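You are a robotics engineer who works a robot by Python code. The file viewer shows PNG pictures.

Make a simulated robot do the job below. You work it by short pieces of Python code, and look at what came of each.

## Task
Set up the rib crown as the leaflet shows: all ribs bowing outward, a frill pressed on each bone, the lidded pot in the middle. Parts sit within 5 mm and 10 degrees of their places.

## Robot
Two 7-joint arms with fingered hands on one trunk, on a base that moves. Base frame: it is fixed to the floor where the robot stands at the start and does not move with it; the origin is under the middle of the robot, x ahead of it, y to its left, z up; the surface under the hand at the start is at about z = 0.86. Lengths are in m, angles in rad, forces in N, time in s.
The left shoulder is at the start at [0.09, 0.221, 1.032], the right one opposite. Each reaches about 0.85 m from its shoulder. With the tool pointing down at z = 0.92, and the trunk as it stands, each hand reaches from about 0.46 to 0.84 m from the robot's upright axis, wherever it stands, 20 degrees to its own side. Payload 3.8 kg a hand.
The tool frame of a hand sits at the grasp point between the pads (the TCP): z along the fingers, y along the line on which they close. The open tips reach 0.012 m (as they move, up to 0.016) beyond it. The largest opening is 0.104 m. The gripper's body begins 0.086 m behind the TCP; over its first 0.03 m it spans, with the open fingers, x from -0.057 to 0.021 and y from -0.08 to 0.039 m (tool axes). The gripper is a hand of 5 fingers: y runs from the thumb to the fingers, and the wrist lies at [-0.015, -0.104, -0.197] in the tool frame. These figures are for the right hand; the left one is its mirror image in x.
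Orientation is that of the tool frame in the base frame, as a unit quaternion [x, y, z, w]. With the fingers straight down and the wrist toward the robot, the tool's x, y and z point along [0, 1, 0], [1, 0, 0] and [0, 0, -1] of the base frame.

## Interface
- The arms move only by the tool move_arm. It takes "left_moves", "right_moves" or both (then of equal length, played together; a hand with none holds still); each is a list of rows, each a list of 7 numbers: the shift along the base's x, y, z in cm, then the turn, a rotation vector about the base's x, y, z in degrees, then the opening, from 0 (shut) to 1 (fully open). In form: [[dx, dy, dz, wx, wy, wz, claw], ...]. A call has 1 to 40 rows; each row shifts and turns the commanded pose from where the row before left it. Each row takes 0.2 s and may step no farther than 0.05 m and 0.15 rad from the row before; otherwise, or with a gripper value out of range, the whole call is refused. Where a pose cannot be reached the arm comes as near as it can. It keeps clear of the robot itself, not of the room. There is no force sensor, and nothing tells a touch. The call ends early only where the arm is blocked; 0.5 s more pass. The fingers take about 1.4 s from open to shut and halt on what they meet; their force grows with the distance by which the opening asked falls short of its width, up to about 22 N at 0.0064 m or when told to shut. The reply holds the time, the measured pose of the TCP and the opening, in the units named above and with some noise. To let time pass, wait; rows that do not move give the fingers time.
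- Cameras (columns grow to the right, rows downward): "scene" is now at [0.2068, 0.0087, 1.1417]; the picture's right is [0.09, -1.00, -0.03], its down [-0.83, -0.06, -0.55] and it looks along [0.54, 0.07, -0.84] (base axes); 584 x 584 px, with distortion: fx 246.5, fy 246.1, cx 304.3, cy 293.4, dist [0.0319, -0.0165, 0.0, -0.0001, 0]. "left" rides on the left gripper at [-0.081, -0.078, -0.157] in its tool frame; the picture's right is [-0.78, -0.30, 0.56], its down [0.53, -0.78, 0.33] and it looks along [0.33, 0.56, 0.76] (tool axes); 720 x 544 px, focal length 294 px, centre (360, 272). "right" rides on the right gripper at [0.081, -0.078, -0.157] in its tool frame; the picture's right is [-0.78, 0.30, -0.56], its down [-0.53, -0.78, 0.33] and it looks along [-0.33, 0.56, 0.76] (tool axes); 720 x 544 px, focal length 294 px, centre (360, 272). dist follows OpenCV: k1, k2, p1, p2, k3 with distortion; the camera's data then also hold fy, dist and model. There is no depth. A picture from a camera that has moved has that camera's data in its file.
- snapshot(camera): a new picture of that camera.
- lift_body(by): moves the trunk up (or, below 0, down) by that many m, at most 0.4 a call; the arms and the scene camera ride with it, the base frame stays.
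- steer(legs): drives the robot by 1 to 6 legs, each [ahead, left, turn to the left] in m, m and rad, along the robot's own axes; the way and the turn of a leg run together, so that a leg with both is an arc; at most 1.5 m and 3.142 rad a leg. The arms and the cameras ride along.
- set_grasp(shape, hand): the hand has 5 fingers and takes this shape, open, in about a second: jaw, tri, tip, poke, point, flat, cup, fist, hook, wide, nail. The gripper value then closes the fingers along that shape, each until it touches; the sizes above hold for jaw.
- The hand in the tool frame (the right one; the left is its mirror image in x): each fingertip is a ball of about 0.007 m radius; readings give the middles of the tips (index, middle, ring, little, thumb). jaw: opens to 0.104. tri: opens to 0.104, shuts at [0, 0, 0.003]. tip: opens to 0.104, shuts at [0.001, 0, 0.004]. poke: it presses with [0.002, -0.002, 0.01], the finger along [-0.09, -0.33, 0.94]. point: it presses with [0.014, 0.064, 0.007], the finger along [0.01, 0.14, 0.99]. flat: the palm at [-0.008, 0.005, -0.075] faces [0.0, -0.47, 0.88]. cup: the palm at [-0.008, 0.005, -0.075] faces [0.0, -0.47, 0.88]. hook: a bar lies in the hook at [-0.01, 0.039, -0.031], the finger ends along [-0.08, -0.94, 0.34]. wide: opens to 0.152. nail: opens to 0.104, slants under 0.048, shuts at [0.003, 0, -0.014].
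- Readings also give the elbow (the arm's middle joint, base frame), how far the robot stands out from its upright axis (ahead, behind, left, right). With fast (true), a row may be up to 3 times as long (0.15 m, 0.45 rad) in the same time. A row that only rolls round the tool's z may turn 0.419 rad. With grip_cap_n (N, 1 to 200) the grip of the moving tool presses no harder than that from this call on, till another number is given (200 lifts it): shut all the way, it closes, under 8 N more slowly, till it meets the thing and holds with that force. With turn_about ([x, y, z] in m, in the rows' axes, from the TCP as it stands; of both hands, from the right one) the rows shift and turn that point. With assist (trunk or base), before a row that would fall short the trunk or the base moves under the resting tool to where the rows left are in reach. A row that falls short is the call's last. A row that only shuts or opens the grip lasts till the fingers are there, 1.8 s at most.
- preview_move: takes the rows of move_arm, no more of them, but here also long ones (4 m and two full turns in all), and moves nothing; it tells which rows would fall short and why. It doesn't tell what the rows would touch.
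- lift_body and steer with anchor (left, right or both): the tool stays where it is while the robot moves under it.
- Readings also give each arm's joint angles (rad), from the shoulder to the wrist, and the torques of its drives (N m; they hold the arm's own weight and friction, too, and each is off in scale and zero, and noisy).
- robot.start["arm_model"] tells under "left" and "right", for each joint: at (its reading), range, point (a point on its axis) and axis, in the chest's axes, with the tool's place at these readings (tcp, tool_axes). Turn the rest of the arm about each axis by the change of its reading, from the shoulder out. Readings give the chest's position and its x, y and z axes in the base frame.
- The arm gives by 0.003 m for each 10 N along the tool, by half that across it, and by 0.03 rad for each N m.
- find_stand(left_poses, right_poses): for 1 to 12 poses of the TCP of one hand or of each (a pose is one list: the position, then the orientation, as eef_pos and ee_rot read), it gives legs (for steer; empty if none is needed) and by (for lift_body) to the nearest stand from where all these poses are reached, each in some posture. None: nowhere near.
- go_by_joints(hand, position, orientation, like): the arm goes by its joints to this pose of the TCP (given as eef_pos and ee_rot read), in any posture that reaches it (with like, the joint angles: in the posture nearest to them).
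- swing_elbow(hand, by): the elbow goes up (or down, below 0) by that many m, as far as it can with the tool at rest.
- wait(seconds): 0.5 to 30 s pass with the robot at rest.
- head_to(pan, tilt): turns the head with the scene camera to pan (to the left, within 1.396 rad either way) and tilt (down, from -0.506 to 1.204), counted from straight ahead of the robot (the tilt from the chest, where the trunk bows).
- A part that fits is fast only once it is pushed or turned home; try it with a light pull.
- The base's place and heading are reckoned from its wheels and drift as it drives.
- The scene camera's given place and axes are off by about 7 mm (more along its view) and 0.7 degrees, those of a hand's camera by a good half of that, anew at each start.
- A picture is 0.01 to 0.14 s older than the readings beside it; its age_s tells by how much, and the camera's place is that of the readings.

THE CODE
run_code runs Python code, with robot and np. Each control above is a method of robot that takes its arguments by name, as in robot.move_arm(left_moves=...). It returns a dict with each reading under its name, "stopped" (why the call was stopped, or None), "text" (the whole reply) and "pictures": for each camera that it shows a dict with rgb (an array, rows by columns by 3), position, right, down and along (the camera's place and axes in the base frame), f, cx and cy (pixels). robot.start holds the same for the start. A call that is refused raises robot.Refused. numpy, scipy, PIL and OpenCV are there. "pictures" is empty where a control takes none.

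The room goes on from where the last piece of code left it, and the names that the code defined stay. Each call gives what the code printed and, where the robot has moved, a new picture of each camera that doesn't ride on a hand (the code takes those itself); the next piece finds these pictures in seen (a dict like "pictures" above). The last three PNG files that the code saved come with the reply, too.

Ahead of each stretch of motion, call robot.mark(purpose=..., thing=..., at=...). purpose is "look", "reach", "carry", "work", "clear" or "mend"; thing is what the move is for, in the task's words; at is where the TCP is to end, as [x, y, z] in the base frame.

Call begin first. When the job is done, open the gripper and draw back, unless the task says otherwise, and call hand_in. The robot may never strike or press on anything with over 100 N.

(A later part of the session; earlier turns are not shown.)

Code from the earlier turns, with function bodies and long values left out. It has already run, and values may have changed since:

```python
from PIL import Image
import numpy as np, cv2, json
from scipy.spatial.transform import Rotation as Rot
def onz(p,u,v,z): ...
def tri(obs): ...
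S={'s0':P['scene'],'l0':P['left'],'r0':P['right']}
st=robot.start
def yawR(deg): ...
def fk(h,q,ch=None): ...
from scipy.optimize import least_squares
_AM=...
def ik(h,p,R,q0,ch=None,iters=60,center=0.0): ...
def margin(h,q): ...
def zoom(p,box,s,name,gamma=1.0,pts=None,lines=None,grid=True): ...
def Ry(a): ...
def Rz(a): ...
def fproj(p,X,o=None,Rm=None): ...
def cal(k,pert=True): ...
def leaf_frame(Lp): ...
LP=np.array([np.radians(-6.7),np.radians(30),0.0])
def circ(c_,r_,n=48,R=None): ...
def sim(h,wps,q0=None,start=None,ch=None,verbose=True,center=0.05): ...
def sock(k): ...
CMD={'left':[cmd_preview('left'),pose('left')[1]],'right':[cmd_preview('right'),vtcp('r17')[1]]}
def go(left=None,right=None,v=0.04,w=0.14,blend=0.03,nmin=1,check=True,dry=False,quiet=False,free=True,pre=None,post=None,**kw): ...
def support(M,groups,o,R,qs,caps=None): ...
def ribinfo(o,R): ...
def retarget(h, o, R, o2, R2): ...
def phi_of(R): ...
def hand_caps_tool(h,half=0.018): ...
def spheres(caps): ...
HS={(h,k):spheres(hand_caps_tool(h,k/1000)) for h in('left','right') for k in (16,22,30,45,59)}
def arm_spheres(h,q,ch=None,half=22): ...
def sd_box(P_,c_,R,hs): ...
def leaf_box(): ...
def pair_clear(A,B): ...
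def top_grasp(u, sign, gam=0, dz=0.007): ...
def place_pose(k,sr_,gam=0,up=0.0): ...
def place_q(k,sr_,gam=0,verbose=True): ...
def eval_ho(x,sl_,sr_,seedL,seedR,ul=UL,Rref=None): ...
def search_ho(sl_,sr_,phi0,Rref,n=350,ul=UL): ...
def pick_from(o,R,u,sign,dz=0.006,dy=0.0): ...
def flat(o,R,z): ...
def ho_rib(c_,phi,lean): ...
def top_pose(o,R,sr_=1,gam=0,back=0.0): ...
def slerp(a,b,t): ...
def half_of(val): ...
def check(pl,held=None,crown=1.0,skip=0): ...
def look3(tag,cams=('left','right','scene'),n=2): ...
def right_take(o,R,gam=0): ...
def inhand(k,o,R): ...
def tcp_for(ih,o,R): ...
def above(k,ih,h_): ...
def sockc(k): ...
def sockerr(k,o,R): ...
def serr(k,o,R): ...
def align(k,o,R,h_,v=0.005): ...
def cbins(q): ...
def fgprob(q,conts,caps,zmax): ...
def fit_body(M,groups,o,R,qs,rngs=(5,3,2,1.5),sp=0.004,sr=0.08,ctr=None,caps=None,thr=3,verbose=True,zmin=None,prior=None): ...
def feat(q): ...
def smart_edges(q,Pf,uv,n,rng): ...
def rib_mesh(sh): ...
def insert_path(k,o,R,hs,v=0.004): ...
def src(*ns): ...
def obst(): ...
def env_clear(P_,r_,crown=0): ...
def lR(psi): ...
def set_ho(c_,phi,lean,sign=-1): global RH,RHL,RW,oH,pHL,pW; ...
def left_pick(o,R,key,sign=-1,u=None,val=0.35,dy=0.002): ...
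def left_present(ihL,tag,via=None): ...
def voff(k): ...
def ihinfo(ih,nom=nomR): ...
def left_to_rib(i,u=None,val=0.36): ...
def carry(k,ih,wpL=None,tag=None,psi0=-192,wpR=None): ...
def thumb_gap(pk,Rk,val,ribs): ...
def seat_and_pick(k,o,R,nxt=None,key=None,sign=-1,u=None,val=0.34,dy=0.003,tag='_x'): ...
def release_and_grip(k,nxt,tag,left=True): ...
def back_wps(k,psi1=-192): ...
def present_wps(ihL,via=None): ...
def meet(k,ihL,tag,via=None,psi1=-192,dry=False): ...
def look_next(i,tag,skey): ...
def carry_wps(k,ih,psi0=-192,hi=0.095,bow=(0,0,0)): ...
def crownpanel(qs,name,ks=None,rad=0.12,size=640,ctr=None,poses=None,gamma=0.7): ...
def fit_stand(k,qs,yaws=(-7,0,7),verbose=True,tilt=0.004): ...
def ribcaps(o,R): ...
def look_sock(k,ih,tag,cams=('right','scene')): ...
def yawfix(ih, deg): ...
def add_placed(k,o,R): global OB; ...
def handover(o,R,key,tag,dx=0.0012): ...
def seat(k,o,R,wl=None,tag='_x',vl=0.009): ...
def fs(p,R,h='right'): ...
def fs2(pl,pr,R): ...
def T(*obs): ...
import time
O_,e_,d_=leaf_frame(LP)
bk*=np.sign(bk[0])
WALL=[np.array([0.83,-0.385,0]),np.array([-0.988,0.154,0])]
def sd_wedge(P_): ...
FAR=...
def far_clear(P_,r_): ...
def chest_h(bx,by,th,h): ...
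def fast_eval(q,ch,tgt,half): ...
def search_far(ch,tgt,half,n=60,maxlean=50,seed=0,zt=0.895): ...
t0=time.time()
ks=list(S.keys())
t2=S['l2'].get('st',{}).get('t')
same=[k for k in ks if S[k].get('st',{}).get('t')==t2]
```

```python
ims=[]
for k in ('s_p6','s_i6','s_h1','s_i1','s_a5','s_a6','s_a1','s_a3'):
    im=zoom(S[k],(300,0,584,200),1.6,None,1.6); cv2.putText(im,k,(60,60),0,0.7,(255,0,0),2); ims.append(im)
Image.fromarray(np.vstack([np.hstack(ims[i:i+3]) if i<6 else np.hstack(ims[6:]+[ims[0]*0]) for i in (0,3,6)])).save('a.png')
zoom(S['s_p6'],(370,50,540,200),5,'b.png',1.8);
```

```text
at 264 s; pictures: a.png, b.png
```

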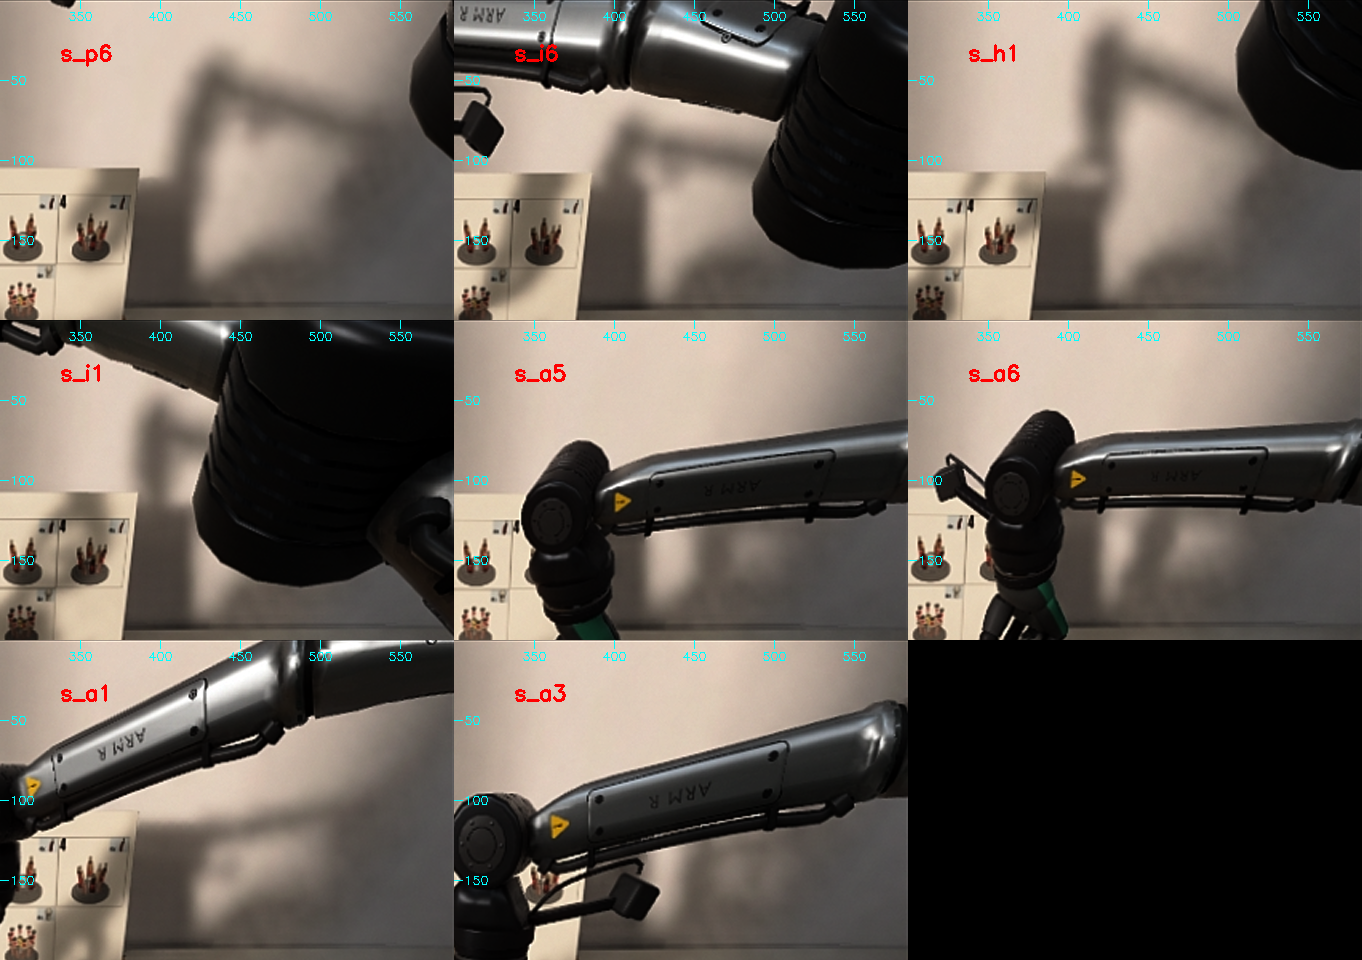

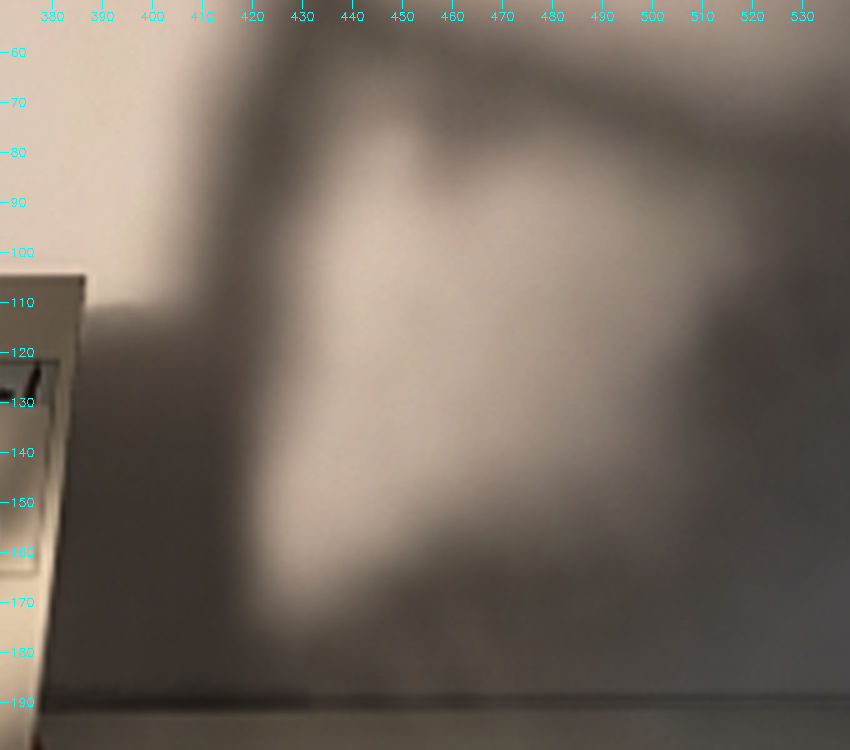

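```python
def wrist_of(k):
    s_=S[k]['st']; ch=(np.array(s_['chest position']),np.array(s_['chest axes']).T); return fk('right',s_['right_joint angles'],ch)[2][5]
TL=O_+0.302*d_; TRc=O_+0.422*e_+0.302*d_; ql=cal('l2')
pairs=[(ql,ql['position']-0.014*ql['along'],403,154),(ql,TL,472,131),(cal('s_i6'),TRc,420,112),(cal('s_h1'),wrist_of('s_h1'),422,33),(cal('s_p6'),wrist_of('s_p6'),434,51),(cal('s_i6'),wrist_of('s_i6'),411,82)]
nw=-bk
def F(x):
    out=[]
    for q,P_,u,v in pairs:
        d=P_-x[:3]; t=(x[3]-P_@bk)/(d@bk); out+=list(fproj(q,P_+t*d)-[u,v])
    return out
f=least_squares(F,[-1.5,1.5,1.3,0.92]); print(f.x.round(3),np.round(f.fun,1),np.sqrt(np.diag(np.linalg.inv(f.jac.T@f.jac))).round(3)*2)
for nm,(u,v) in (('far edge R',(570,202)),('far edge L',(334,320))): X=onz(ql,u,v,0.861); print(nm,X.round(3),round(X@bk,3))
print('leaf top',round(TL@bk,3),{k:round(float(v@bk[:2]),3) for k,v in FAR.items()},'WALL',round(WALL[0]@bk,3))
print(tri([(ql,613,95),(cal('s_i6'),420,112)]))
q=cal('s_p6'); X=onz(q,480,191.5,0.79); print(X,X@bk)
```

```text
[-5144873.412  5316434.534  2127070.487        0.903] [-2.3  1.8  1.3  4.9  3.   4.   3.7 -3.  -0.6 -3.3 -1.5  1.6] [3.30500822e+11 3.41521648e+11 1.36640484e+11 6.00000000e-03]
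far edge R [ 0.83  -0.38   0.861] 0.874
far edge L [0.908 0.165 0.861] 0.877
leaf top 0.679 {'fA': 0.759, 'pot': 0.777, 'fB': 0.81, 'fC': 0.81} WALL 0.875
(array([ 0.85628451, -0.5151864 ,  1.03751598]), [array([ 0.2, -3. ]), array([-0.5,  2.1])])
[ 0.78832576 -0.82214633  0.79      ] 0.8934797904076814
at 264 s; pictures: none, as the robot has not moved
```

```python
from scipy.optimize import minimize
WALL=[bk*0.897,-bk]
def far_vec(P_,r_,hand):
    a=np.minimum(sd_box(P_,*leaf_box()),sd_wedge(P_))-r_; b=(P_-WALL[0])@WALL[1]-r_; return a,b
def opt_far(ch,tp,half,q0,lx=15,ly=30,cap=0.04,mg=0.2):
    rg=_AM['right'][3]; sm=lambda v:-np.log(np.exp(-v*400).sum())/400
    cache={}
    def ev(x):
        key=x[:7].tobytes()
        if key not in cache:
            q=x[:7]; p,R,pts,axs=fk('right',q,ch); A=arm_spheres('right',q,ch,half); a,b=far_vec(*A,None); cache[key]=(p,R,sm(a),sm(b),a.min(),b.min())
        return cache[key]
    sx,sy=np.sin(np.radians(lx)),np.sin(np.radians(ly))
    cons=[{'type':'eq','fun':lambda x:(ev(x)[0]-tp)*10},{'type':'ineq','fun':lambda x:np.array([10*(ev(x)[2]-x[7]),10*(ev(x)[3]-x[7]),sx-ev(x)[1][2,1],sx+ev(x)[1][2,1],sy-ev(x)[1][2,0],sy+ev(x)[1][2,0],-ev(x)[1][2,2]-0.3])}]
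    bn=[(a+mg,b-mg) for a,b in rg]+[(-0.1,cap)]; bn[3]=(0.35,2.3)
    f=minimize(lambda x:-x[7]*20+0.1*(1+ev(x)[1][2,2]),np.r_[q0,0],constraints=cons,bounds=bn,method='SLSQP',options=dict(maxiter=60,ftol=1e-5))
    p,R,_,_,a,b=ev(f.x); ok=np.linalg.norm(p-tp)<0.001 and abs(R[2,1])<sx+0.02 and abs(R[2,0])<sy+0.02
    return (min(a,b) if ok else -1),f.x[:7],R,a,b
def descr(R): return 'psi %d ly(x) %d lx(y) %d'%(np.degrees(np.arctan2(R[1,1],R[0,1])),np.degrees(np.arcsin(R[2,0])),np.degrees(np.arcsin(R[2,1])))
def multi(ch,tp,half,psis=(-140,-60,0,60),**kw):
    out=[]
    for psi in psis:
        for q0 in ([1.0,1.4,-1.7,0.6,-0.9,1.1,0],):
            best=None
            for j7 in (-2,0,2):
                q,e=ik('right',tp,yawR(psi),np.r_[q0[:6],j7],ch,iters=20,center=0.1)
                if best is None or e-0.01*margin('right',q)<best[0]: best=(e-0.01*margin('right',q),q)
            out.append(opt_far(ch,tp,half,best[1],**kw))
    return sorted(out,key=lambda r:-r[0])
def stand_at(th,h,ey,gap=0.02):
    t=np.radians(th+7.9); b=0.18-gap-(0.10*np.cos(t)+0.135*abs(np.sin(t))); P_=bk*b-e_*ey; return (round(P_[0],3),round(P_[1],3),th,h)
t0=time.time()
for stand in (stand_at(60,0.33,0.04),stand_at(82,0.33,0.04)):
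    ch=chest_h(*stand); print(stand)
    for nm in FAR:
        rs=multi(ch,np.r_[FAR[nm],0.9],half_of(0.75 if nm=='pot' else 0.42))
        for r in rs[:3]: print('  ',nm,round(r[0],3),descr(r[2]),r[1].round(1))
print(time.time()-t0)
for x in (0.87,0.89,0.91): print(x,fs((x,-0.181,0.885),lR(0)))
```

```text
(np.float64(0.003), np.float64(0.04), 60, 0.33)
   fA 0.005 psi -89 ly(x) -4 lx(y) -15 [ 1.1  1.1 -2.4  0.5 -0.9  1.1 -1.2]
   fA -0.018 psi 64 ly(x) -11 lx(y) -15 [ 0.8  1.5 -1.8  1.  -0.5  0.4  1.8]
   fA -0.03 psi -8 ly(x) 0 lx(y) 2 [ 1.3  1.5 -2.4  1.3  0.5 -0.5  2.1]
   pot 0.009 psi -77 ly(x) -4 lx(y) -15 [ 1.   1.2 -2.4  0.5 -0.9  0.9 -1.5]
   pot 0.009 psi -77 ly(x) -4 lx(y) -15 [ 1.   1.2 -2.4  0.5 -0.9  0.9 -1.5]
   pot 0.003 psi 17 ly(x) 5 lx(y) -14 [ 0.9  1.3 -2.4  0.6  0.4  0.6  2.2]
   fB 0.004 psi -36 ly(x) -1 lx(y) -13 [ 0.8  1.3 -2.4  0.4 -0.4  0.6 -2.5]
   fB 0.004 psi -40 ly(x) 0 lx(y) -13 [ 0.8  1.3 -2.4  0.4 -0.4  0.6 -2.4]
   fB 0.004 psi 2 ly(x) -10 lx(y) -15 [ 0.8  1.3 -2.4  0.5 -0.1  0.5  2.8]
   fC 0.017 psi -29 ly(x) 29 lx(y) 0 [-0.5  1.1 -0.   0.4 -0.   0.4  2.5]
   fC 0.016 psi -29 ly(x) 30 lx(y) 0 [-0.4  1.2 -1.   0.4  1.1  0.5  2.2]
   fC -0.009 psi -43 ly(x) -1 lx(y) -7 [ 0.5  1.3 -2.1  0.4 -0.3  0.5 -2.5]
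(np.float64(0.03), np.float64(0.036), 82, 0.33)
   fA 0.021 psi -67 ly(x) -14 lx(y) -15 [ 0.6  1.6 -2.1  0.9 -0.8  0.8 -1.7]
   fA -0.019 psi 69 ly(x) -11 lx(y) -15 [ 0.6  1.7 -2.4  1.2  1.1  0.6  0.6]
   fA -0.029 psi -12 ly(x) 0 lx(y) 2 [-0.4  1.7 -1.4  1.5 -0.2 -0.4 -2.8]
   pot 0.023 psi -57 ly(x) -15 lx(y) -14 [-0.6  1.5 -1.1  0.8 -0.5  0.7 -2.1]
   pot 0.014 psi -111 ly(x) 5 lx(y) -14 [ 0.3  1.6 -2.1  0.9 -0.3  0.6 -1.1]
   pot 0.007 psi 17 ly(x) 9 lx(y) -15 [-1.   1.3 -1.   0.7 -2.  -0.8 -1.3]
   fB 0.021 psi -46 ly(x) -7 lx(y) -14 [-0.2  1.4 -1.9  0.6 -2.7 -0.6  0.4]
   fB 0.021 psi -46 ly(x) -10 lx(y) -12 [-1.   1.3 -0.7  0.6  2.7 -0.6  0.8]
   fB 0.014 psi -135 ly(x) 18 lx(y) -14 [-0.6  1.4 -1.   0.6 -0.5  0.9 -0.5]
   fC 0.002 psi -30 ly(x) 30 lx(y) 6 [-0.8  0.9 -1.6  0.4 -0.8 -0.8 -1.2]
   fC 0.001 psi -60 ly(x) -2 lx(y) -7 [-1.   1.2 -0.8  0.4 -0.3  0.5 -2.3]
   fC 0.001 psi -54 ly(x) -4 lx(y) -7 [-1.   1.2 -0.8  0.4 -0.3  0.5 -2.4]
11.573715686798096
0.87 legs: None
by: None
0.89 legs: None
by: None
0.91 legs: None
by: None
at 264 s; pictures: scene
```

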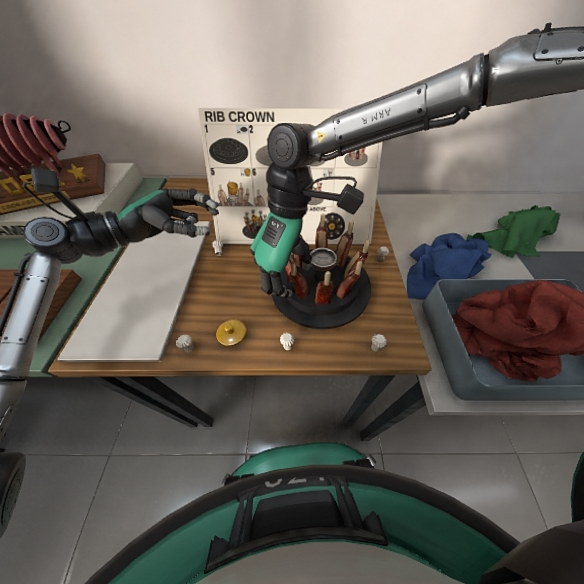

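```python
ob=np.array([-0.1133,-0.028,0])
for k,pts in (('r_a3',[(412,230),(445,200),(485,178),(528,166),(632,368),(630,330),(626,290)]),('r_h6',[(232,98),(270,85),(310,75),(463,275),(460,240),(455,205)]),('r_b4',[(640,316),(655,328),(665,342)])):
    q=cal(k)
    for z in (0.1,0.25):
        P_=np.array([onz(q,u/1.6,v/1.6,z)-ob for u,v in pts]); print(k,z,[(round(p[0],2),round(p[1],2),round(np.hypot(*p[:2]),2)) for p in P_.tolist()])
zoom(S['s_h0'],(60,350,460,500),3,'a.png',0.55)
q=cal('s_h0')
print([(onz(q,u,v,0).round(2)) for u,v in ((210,421),(361,437))])
cands=[k for k in S if k[0]=='r' and k[1]=='_' and ('_a2' in k or '_s1' in k or '_a1' in k or '_s3' in k)]
zoom(S['r_s1'],(0,0,720,544),1.6,'b.png',0.6);zoom(S['r_r2b'],(0,0,720,544),1.6,'c.png',0.6);
```

```text
r_a3 0.1 [(-0.06, -0.26, np.float64(0.27)), (-0.16, -0.22, np.float64(0.28)), (-0.26, -0.17, np.float64(0.31)), (-0.34, -0.09, np.float64(0.35)), (-0.01, 0.34, np.float64(0.34)), (-0.1, 0.3, np.float64(0.32)), (-0.19, 0.26, np.float64(0.32))]
r_a3 0.25 [(0.0, -0.25, np.float64(0.25)), (-0.08, -0.22, np.float64(0.23)), (-0.16, -0.17, np.float64(0.23)), (-0.24, -0.1, np.float64(0.26)), (0.05, 0.27, np.float64(0.28)), (-0.03, 0.24, np.float64(0.24)), (-0.11, 0.2, np.float64(0.22))]
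r_h6 0.1 [(-0.12, -0.25, np.float64(0.28)), (-0.19, -0.21, np.float64(0.29)), (-0.27, -0.16, np.float64(0.31)), (-0.06, 0.3, np.float64(0.31)), (-0.14, 0.26, np.float64(0.3)), (-0.22, 0.22, np.float64(0.31))]
r_h6 0.25 [(-0.04, -0.23, np.float64(0.24)), (-0.1, -0.2, np.float64(0.22)), (-0.17, -0.15, np.float64(0.23)), (0.01, 0.25, np.float64(0.25)), (-0.06, 0.22, np.float64(0.23)), (-0.13, 0.18, np.float64(0.22))]
r_b4 0.1 [(-0.21, -0.21, np.float64(0.3)), (-0.27, -0.17, np.float64(0.32)), (-0.31, -0.13, np.float64(0.34))]
r_b4 0.25 [(-0.12, -0.19, np.float64(0.22)), (-0.17, -0.16, np.float64(0.23)), (-0.2, -0.12, np.float64(0.24))]
[array([0.3 , 0.37, 0.  ]), array([ 0.14, -0.32,  0.  ])]
at 264 s; pictures: a.png, b.png, c.png
```

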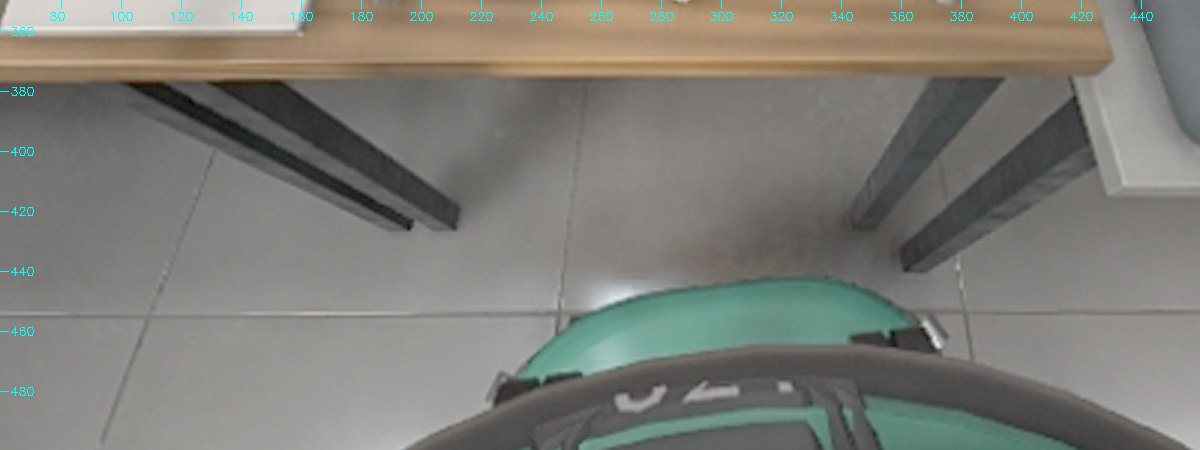

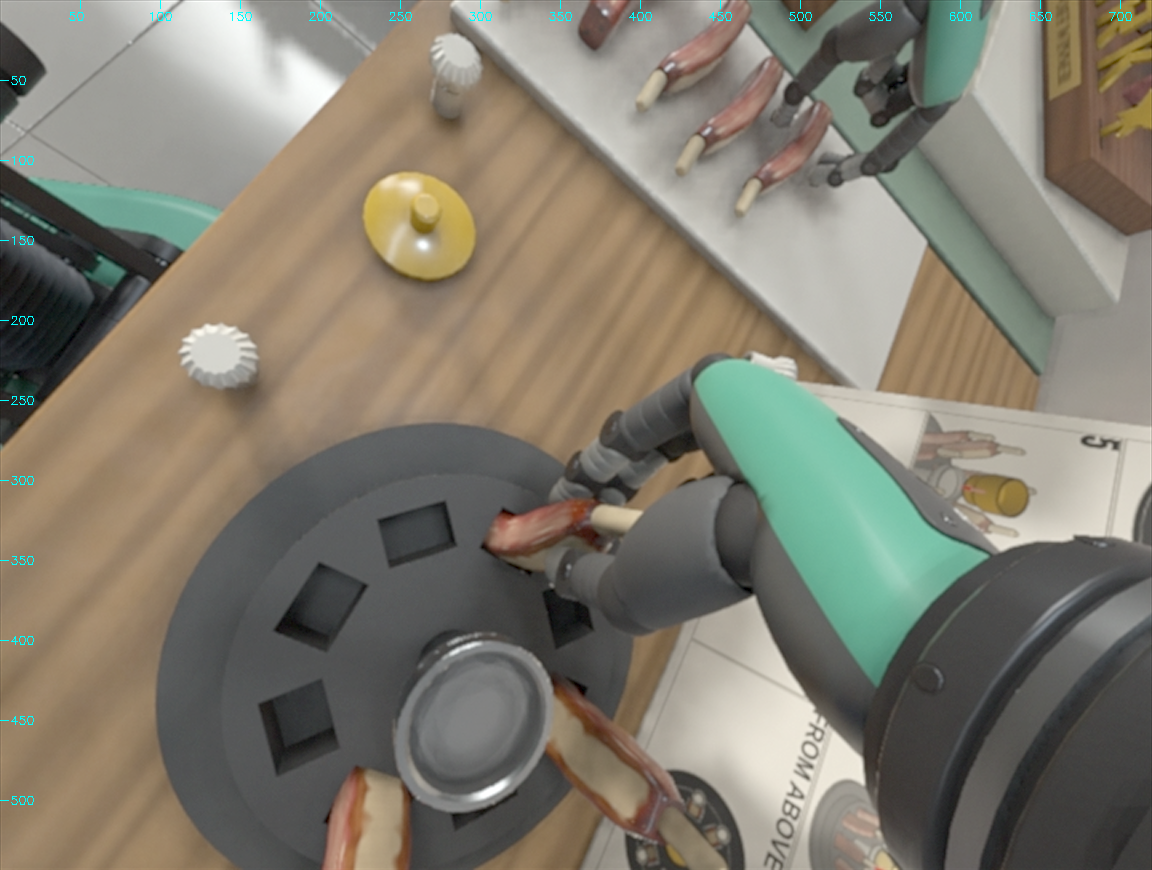

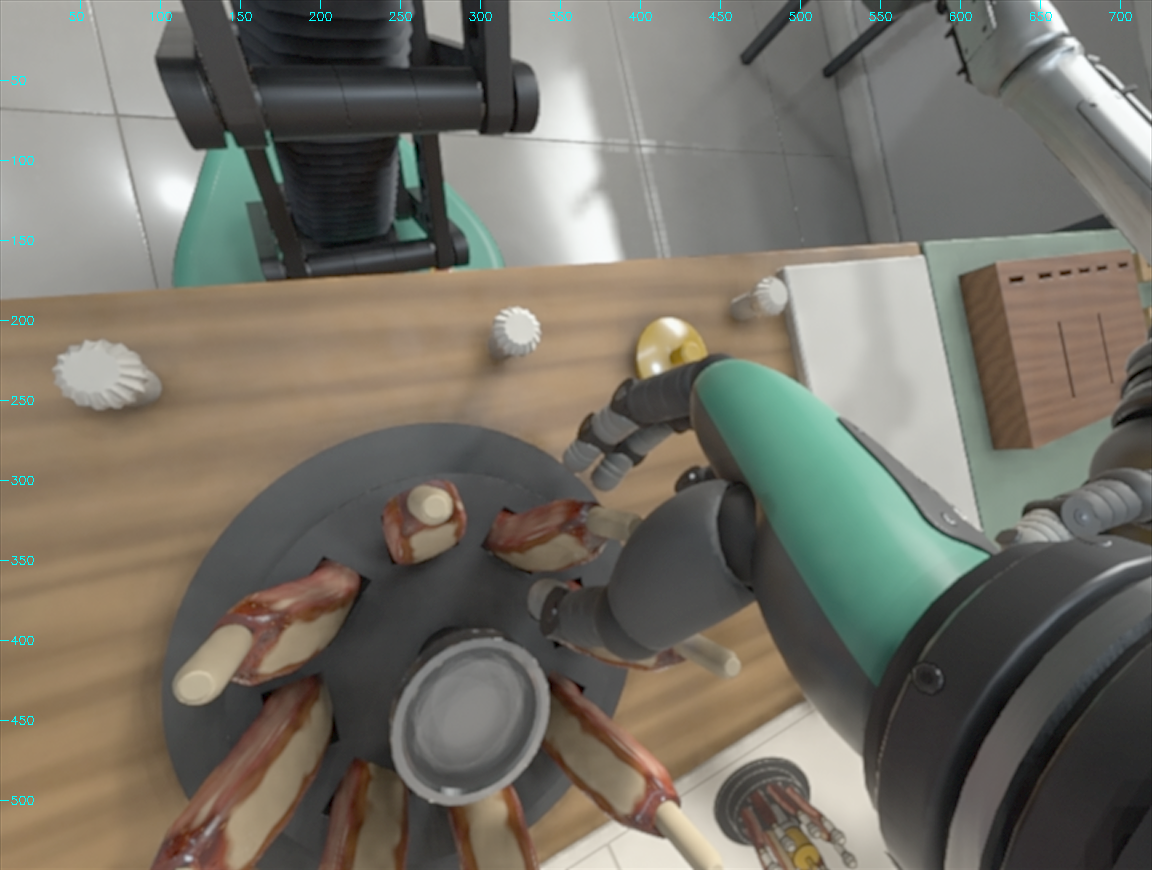

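```python
q=cal('s_h0'); Rh=Rz(np.degrees(0.031)).as_matrix()
for z in (0.17,0.25):
    P_=np.array([Rh@(onz(q,u,v,z)-ob) for u,v in [(232,473),(250,458),(275,448),(300,443),(330,441),(350,447),(368,460)]]); print(z,[(round(p[0],2),round(p[1],2),round(float(np.hypot(*p[:2])),2)) for p in P_.tolist()])
print('legs',[(onz(q,u,v,0).round(3)) for u,v in ((212,426),(212,418),(197,426),(343,426),(351,426),(343,420),(360,440),(360,434),(368,440))])
q=cal('r_r2b')
for z in (0.17,):
    P_=np.array([Rh@(onz(q,u/1.6,v/1.6,z)-ob) for u,v in [(174,280),(180,230),(195,190),(208,152),(503,266),(490,235),(465,205),(448,188)]]); print(z,[(round(p[0],2),round(p[1],2),round(float(np.hypot(*p[:2])),2)) for p in P_.tolist()])
P_=np.array([Rh@(onz(q,u/1.6,v/1.6,0.78)-ob) for u,v in [(190,100),(160,60),(235,100),(265,100),(480,97),(510,97),(538,97),(350,65),(350,136)]]); print(P_.round(3))
for a,b in (((0.14,-0.30),0),):
    q=cal('s_h0'); print('table edge',[onz(q,u,v,0.861).round(3) for u,v in ((100,370),(250,371),(425,369))],[round(onz(q,u,v,0.861)@bk,3) for u,v in ((100,370),(250,371),(425,369))])
    q=cal('r_r2b'); print([round(onz(q,u/1.6,v/1.6,0.861)@bk,3) for u,v in ((10,298),(350,277),(780,251))])
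```

```text
0.17 [(0.18, 0.26, 0.31), (0.22, 0.19, 0.29), (0.24, 0.09, 0.26), (0.25, -0.01, 0.25), (0.24, -0.13, 0.27), (0.21, -0.2, 0.29), (0.16, -0.26, 0.31)]
0.25 [(0.18, 0.24, 0.29), (0.21, 0.18, 0.28), (0.23, 0.09, 0.25), (0.24, -0.01, 0.24), (0.23, -0.12, 0.26), (0.21, -0.19, 0.28), (0.16, -0.24, 0.29)]
legs [array([0.278, 0.36 , 0.   ]), array([0.313, 0.363, 0.   ]), array([0.288, 0.429, 0.   ]), array([ 0.191, -0.253,  0.   ]), array([ 0.185, -0.291,  0.   ]), array([ 0.215, -0.259,  0.   ]), array([ 0.124, -0.317,  0.   ]), array([ 0.148, -0.324,  0.   ]), array([ 0.119, -0.353,  0.   ])]
0.17 [(-0.02, -0.27, 0.27), (-0.1, -0.24, 0.26), (-0.16, -0.2, 0.26), (-0.23, -0.16, 0.28), (0.05, 0.3, 0.3), (-0.02, 0.29, 0.29), (-0.09, 0.26, 0.27), (-0.13, 0.24, 0.27)]
[[ 0.13  -0.116  0.78 ]
 [ 0.104 -0.124  0.78 ]
 [ 0.13  -0.091  0.78 ]
 [ 0.13  -0.074  0.78 ]
 [ 0.13   0.079  0.78 ]
 [ 0.131  0.105  0.78 ]
 [ 0.131  0.131  0.78 ]
 [ 0.106 -0.012  0.78 ]
 [ 0.157 -0.028  0.78 ]]
table edge [array([0.227, 0.313, 0.861]), array([0.185, 0.039, 0.861]), array([ 0.144, -0.286,  0.861])] [np.float64(0.182), np.float64(0.178), np.float64(0.182)]
[np.float64(0.184), np.float64(0.183), np.float64(0.183)]
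at 264 s; pictures: none, as the robot has not moved
```

```python
STD=(0.022,-0.005,82,0.333); ch=chest_h(*STD); print(np.array(STD[:2])@bk[:2]); SOL={}
for nm in FAR:
    for lx,ly in ((3,20),(8,20),(15,20)):
        rs=multi(ch,np.r_[FAR[nm],0.9],half_of(0.72 if nm=='pot' else 0.42),psis=(-100,-50,10),lx=lx,ly=ly)
        r=rs[0]; SOL[nm,lx]=r; A=arm_spheres('right',r[1],ch,half_of(0.42)); a,b=far_vec(*A,None); nH=len(HS[('right',22)][1])
        print('  ',nm,lx,round(r[0],3),descr(r[2]),r[1].round(1),'leaf sph',a.argmin()-nH,round(A[1][a.argmin()],3),'wall sph',b.argmin()-nH,round(A[1][b.argmin()],3),round(b.min(),3))
```

```text
0.022477434176445783
   fA 3 0.008 psi -96 ly(x) -5 lx(y) -3 [ 0.9  1.4 -2.4  0.8 -0.9  1.1 -0.9] leaf sph 14 0.034 wall sph -6 0.031 0.008
   fA 8 0.013 psi -80 ly(x) -11 lx(y) -7 [ 1.   1.5 -2.4  0.8 -0.9  1.  -1.2] leaf sph 14 0.034 wall sph -6 0.031 0.013
   fA 15 0.02 psi -68 ly(x) -14 lx(y) -14 [ 0.9  1.5 -2.4  0.8 -0.8  0.9 -1.6] leaf sph 14 0.034 wall sph -6 0.031 0.02
   pot 3 0.01 psi -75 ly(x) -11 lx(y) -3 [ 0.2  1.5 -1.8  0.8 -0.9  0.9 -1.3] leaf sph 14 0.034 wall sph -6 0.031 0.01
   pot 8 0.016 psi -68 ly(x) -12 lx(y) -8 [ 0.3  1.5 -1.9  0.8 -0.8  0.8 -1.6] leaf sph 14 0.034 wall sph -6 0.031 0.016
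   pot 15 0.023 psi -58 ly(x) -13 lx(y) -15 [ 0.3  1.5 -2.   0.8 -0.5  0.7 -2. ] leaf sph 14 0.034 wall sph -6 0.031 0.023
   fB 3 0.012 psi -58 ly(x) -13 lx(y) -3 [-0.4  1.4 -1.2  0.7  2.2 -0.7  1.5] leaf sph 14 0.034 wall sph -6 0.031 0.012
   fB 8 0.018 psi -52 ly(x) -12 lx(y) -8 [-0.6  1.4 -1.   0.7  2.4 -0.6  1.2] leaf sph 14 0.034 wall sph -6 0.031 0.018
   fB 15 0.022 psi -47 ly(x) -7 lx(y) -12 [-1.   1.4 -0.7  0.7  2.7 -0.5  0.9] leaf sph 14 0.034 wall sph -6 0.031 0.025
   fC 3 0.009 psi -13 ly(x) 19 lx(y) 3 [-1.   0.9 -0.8  0.4 -1.8 -0.7 -1.2] leaf sph 14 0.034 wall sph -52 0.008 0.027
   fC 8 0.01 psi -12 ly(x) 19 lx(y) 3 [-1.   0.9 -0.8  0.4 -1.7 -0.7 -1.3] leaf sph 14 0.034 wall sph -52 0.008 0.028
   fC 15 0.01 psi -12 ly(x) 19 lx(y) 3 [-1.   0.9 -0.8  0.4 -1.7 -0.7 -1.3] leaf sph 14 0.034 wall sph -52 0.008 0.028
at 264 s; pictures: none, as the robot has not moved
```

```python
def armfig(k,box,s,name):
    q=cal(k); s_=S[k]['st']; ch=(np.array(s_['chest position']),np.array(s_['chest axes']).T); qq=s_['right_joint angles']; p,R,pts,axs=fk('right',qq,ch); L=[]
    def sph(c_,r_,col):
        v=c_-q['position']; v/=np.linalg.norm(v); a=np.cross(v,[0,0,1.]); a/=np.linalg.norm(a); return (fproj(q,circ(c_,r_,R=np.array([a,np.cross(v,a),v]).T)),col)
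    for t in np.linspace(0.3,1,6): c_=pts[3]+t*(pts[5]-pts[3]); L+=[sph(c_,0.034,(0,255,0)),sph(c_,0.02,(255,255,0))]
    P_,r_=HS[('right',22)]
    for c_,rr in zip(p+P_@R.T,r_):
        if rr>0.025: L.append(sph(c_,rr,(255,0,255)))
    L.append((fproj(q,np.array([pts[5]-axs[5]*0.04,pts[5]+axs[5]*0.04])),(255,0,0)))
    zoom(q,box,s,name,0.6,lines=L)
armfig('s_a3',(270,20,584,260),3.8,'a.png'); armfig('s_a0',(220,30,584,260),3.4,'b.png')
```

```text
at 264 s; pictures: a.png, b.png
```

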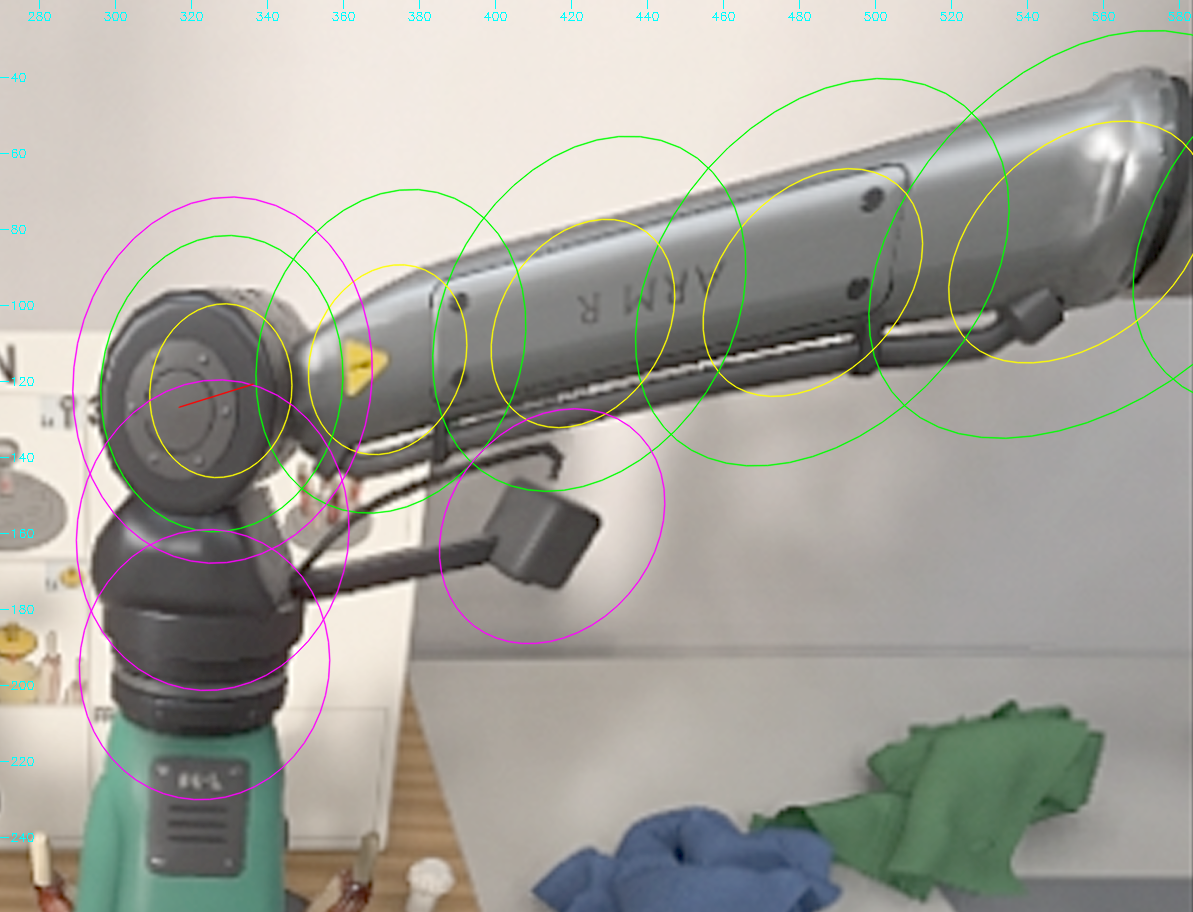

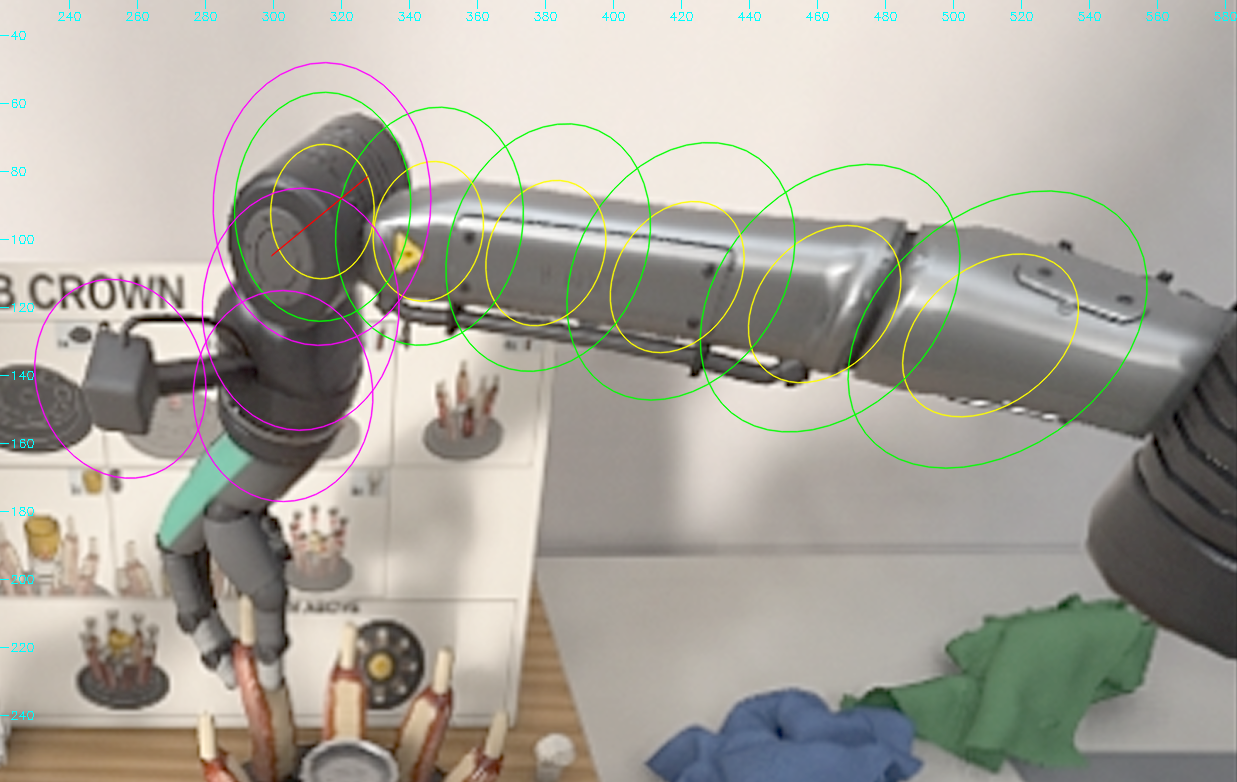

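```python
for key in HS:
    P_,r_=HS[key]; r_=r_.copy(); r_[np.isclose(r_,0.031)]=0.022; r_[np.isclose(r_,0.042)]=0.037; HS[key]=(P_,r_)
def arm_spheres(h,q,ch=None,half=22):
    p,R,pts,axs=fk(h,q,ch); P_,r_=HS[(h,half)]; A=[p+P_@R.T];rr=[r_]; f=pts[5]-pts[3]
    for a,b,rad,n in ((pts[1],pts[3],0.055,5),(pts[3],pts[3],0.068,1),(pts[3]+0.15*f,pts[3]+0.45*f,0.033,4),(pts[3]+0.5*f,pts[5],0.026,13),(pts[5]-axs[5]*0.022,pts[5]+axs[5]*0.022,0.031,3)):
        A.append(np.linspace(a,b,n)); rr.append(np.full(n,rad))
    return np.vstack(A),np.concatenate(rr)
for STD in ((0.022,-0.005,82,0.333),(0.005,0.0,70,0.333)):
  ch=chest_h(*STD); print(STD)
  for nm in FAR:
    for lx,ly in ((2,5),(4,18)):
        rs=multi(ch,np.r_[FAR[nm],0.9],half_of(0.72 if nm=='pot' else 0.42),psis=(-100,-50,10),lx=lx,ly=ly)
        r=rs[0]; SOL[nm,lx]=r
        print('  ',nm,lx,round(r[0],3),descr(r[2]),r[1].round(1),'| 2nd',round(rs[1][0],3),descr(rs[1][2]))
```

```text
(0.022, -0.005, 82, 0.333)
   fA 2 0.013 psi -99 ly(x) -4 lx(y) -1 [ 0.9  1.4 -2.3  0.7 -0.8  1.1 -0.9] | 2nd -0.024 psi -12 ly(x) 0 lx(y) 1
   fA 4 0.016 psi -89 ly(x) -9 lx(y) -4 [ 0.9  1.4 -2.4  0.7 -0.8  1.1 -1.1] | 2nd -0.024 psi -12 ly(x) 1 lx(y) 1
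   pot 2 0.015 psi -86 ly(x) -4 lx(y) -1 [ 0.3  1.5 -1.8  0.8 -0.9  0.9 -1.1] | 2nd 0.015 psi -86 ly(x) -5 lx(y) -2
   pot 4 0.018 psi -73 ly(x) -12 lx(y) -4 [ 0.2  1.5 -1.8  0.8 -0.9  0.9 -1.4] | 2nd 0.018 psi -73 ly(x) -12 lx(y) -4
   fB 2 0.016 psi -68 ly(x) -4 lx(y) -1 [-0.5  1.5 -1.2  0.8  2.3 -0.6  1.7] | 2nd 0.016 psi -68 ly(x) -4 lx(y) -1
   fB 4 0.02 psi -59 ly(x) -10 lx(y) -4 [-0.5  1.4 -1.1  0.7  2.3 -0.7  1.5] | 2nd 0.02 psi -59 ly(x) -10 lx(y) -3
   fC 2 0.01 psi -72 ly(x) -4 lx(y) -2 [-0.8  1.3 -0.9  0.5 -0.7  0.6 -1.7] | 2nd 0.003 psi -55 ly(x) -5 lx(y) -1
   fC 4 0.014 psi -10 ly(x) 18 lx(y) 4 [-0.9  1.  -1.2  0.4 -1.4 -0.8 -1.3] | 2nd 0.012 psi -69 ly(x) -4 lx(y) -4
(0.005, 0.0, 70, 0.333)
   fA 2 -0.0 psi -92 ly(x) -4 lx(y) -2 [ 1.   1.1 -2.4  0.5 -1.   1.2 -1. ] | 2nd -0.0 psi -92 ly(x) -4 lx(y) -2
   fA 4 0.004 psi -93 ly(x) -4 lx(y) -4 [ 1.   1.1 -2.4  0.5 -0.9  1.2 -1. ] | 2nd 0.004 psi -93 ly(x) -4 lx(y) -4
   pot 2 0.008 psi -89 ly(x) -4 lx(y) -2 [ 0.9  1.2 -2.4  0.5 -0.9  1.1 -1.1] | 2nd 0.008 psi -89 ly(x) -4 lx(y) -2
   pot 4 0.01 psi -90 ly(x) -4 lx(y) -4 [ 0.9  1.2 -2.4  0.5 -0.9  1.  -1.2] | 2nd 0.01 psi -90 ly(x) -4 lx(y) -4
   fB 2 0.01 psi -70 ly(x) -4 lx(y) -2 [ 0.8  1.3 -2.4  0.5 -0.9  0.8 -1.5] | 2nd 0.01 psi -70 ly(x) -4 lx(y) -2
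   fB 4 0.013 psi -69 ly(x) -4 lx(y) -4 [ 0.8  1.3 -2.4  0.5 -0.8  0.8 -1.5] | 2nd 0.013 psi -69 ly(x) -4 lx(y) -4
   fC 2 0.004 psi -66 ly(x) -4 lx(y) -2 [ 0.2  1.3 -1.9  0.5 -0.7  0.6 -1.7] | 2nd 0.004 psi -66 ly(x) -4 lx(y) -1
   fC 4 0.024 psi -11 ly(x) 17 lx(y) 1 [-0.8  0.9  0.5  0.4 -0.5  0.5  2.4] | 2nd 0.007 psi -63 ly(x) -4 lx(y) -4
at 264 s; pictures: none, as the robot has not moved
```

```python
p0,Ra=CMD['right']; rr=sock(2)[1][:,0]; PA=np.array([0.45,-0.17,1.075]); RA=yawR(-80)
wr=[(p0+[0,0,0.085]+rr*0.004,Ra,0.46),(np.array([0.35,-0.10,1.07]),lR(-190),0.55),(np.array([0.41,-0.14,1.075]),slerp(lR(-135),yawR(-135),0.4),0.65),(PA,RA,0.72)]
q,_,_,_=sim('right',wr); pl=go(right=wr,dry=True); check(pl,crown=0)
PB=PA+[0,0,0.183]
for th in range(-2,83,12):
    ch=chest_h(-0.113,-0.028,th,0.333); q,e=ik('right',PB,RA,q,ch,center=0.1,iters=30); print(th,q.round(2),round(e,4),round(margin('right',q),2),fk('right',q,ch)[2][3].round(2))
ch=chest_h(0.022,-0.005,82,0.333); p1=PB+[0.135,0.023,0]
for P_,R_ in (((0.74,-0.18,1.19),yawR(-86)),((0.759,-0.181,1.0),yawR(-86)),((0.759,-0.181,0.9),SOL['pot',2][2])):
    R_=R_ if isinstance(R_,Rot) else Rot.from_matrix(R_)
    q,_,_,_=sim('right',[(P_,R_)],q0=q,start=(p1,RA),ch=ch); p1=np.array(P_); print({k:round(v,3) for k,v in far_clear(*arm_spheres('right',q,ch,45)).items()})
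```

```text
right n 22 worst 0.0 minmargin 0.11 q [ 2.17  0.2  -2.13  1.26 -1.46  1.75 -0.91] elbow [ 0.18 -0.29  1.33]
PREVIEW 23 every row is in reach
right 
  clear {'r:parts': (0.002, 1)} n 23
-2 [ 2.    0.13 -2.11  1.08 -1.51  1.75 -1.  ] 0.0 0.26 [ 0.16 -0.27  1.5 ]
10 [ 2.09  0.46 -2.15  1.37 -1.53  1.8  -0.85] 0.0 0.21 [ 0.19 -0.31  1.51]
22 [ 2.19  0.79 -2.21  1.62 -1.58  1.88 -0.74] 0.0 0.13 [ 0.23 -0.33  1.5 ]
34 [ 2.38  1.14 -2.35  1.83 -1.66  2.01 -0.67] 0.0 0.0 [ 0.25 -0.36  1.48]
46 [ 2.56  1.34 -2.57  1.8  -1.74  2.01 -0.68] 0.0679 0.0 [ 0.3  -0.32  1.44]
58 [ 2.48  1.5  -2.57  1.58 -1.88  2.01 -0.77] 0.1578 0.0 [ 0.35 -0.26  1.4 ]
70 [ 0.99  2.5  -1.14  2.23 -1.6   1.83 -0.75] 0.0 0.06 [ 0.22 -0.33  1.52]
82 [ 1.21  2.57 -1.35  2.12 -1.74  2.01 -0.8 ] 0.048 0.0 [ 0.26 -0.28  1.47]
right n 5 worst 0.035 minmargin 0.0 q [ 1.18  2.39 -1.55  1.58 -1.83  1.66 -1.  ] elbow [ 0.44 -0.23  1.46]
{'leaflet': 0.081, 'wedge': 0.114, 'wall': 0.051, 'table': 0.327}
right n 5 worst 0.0 minmargin 0.18 q [ 1.19  2.01 -2.1   1.29 -1.7   1.18 -0.82] elbow [ 0.5  -0.16  1.41]
{'leaflet': 0.024, 'wedge': 0.064, 'wall': 0.032, 'table': 0.138}
right n 3 worst 0.0 minmargin 0.13 q [ 0.72  1.47 -2.36  0.81 -0.75  0.86 -1.12] elbow [ 0.53 -0.05  1.34]
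{'leaflet': 0.018, 'wedge': 0.038, 'wall': 0.012, 'table': 0.036}
at 264 s; pictures: scene
```

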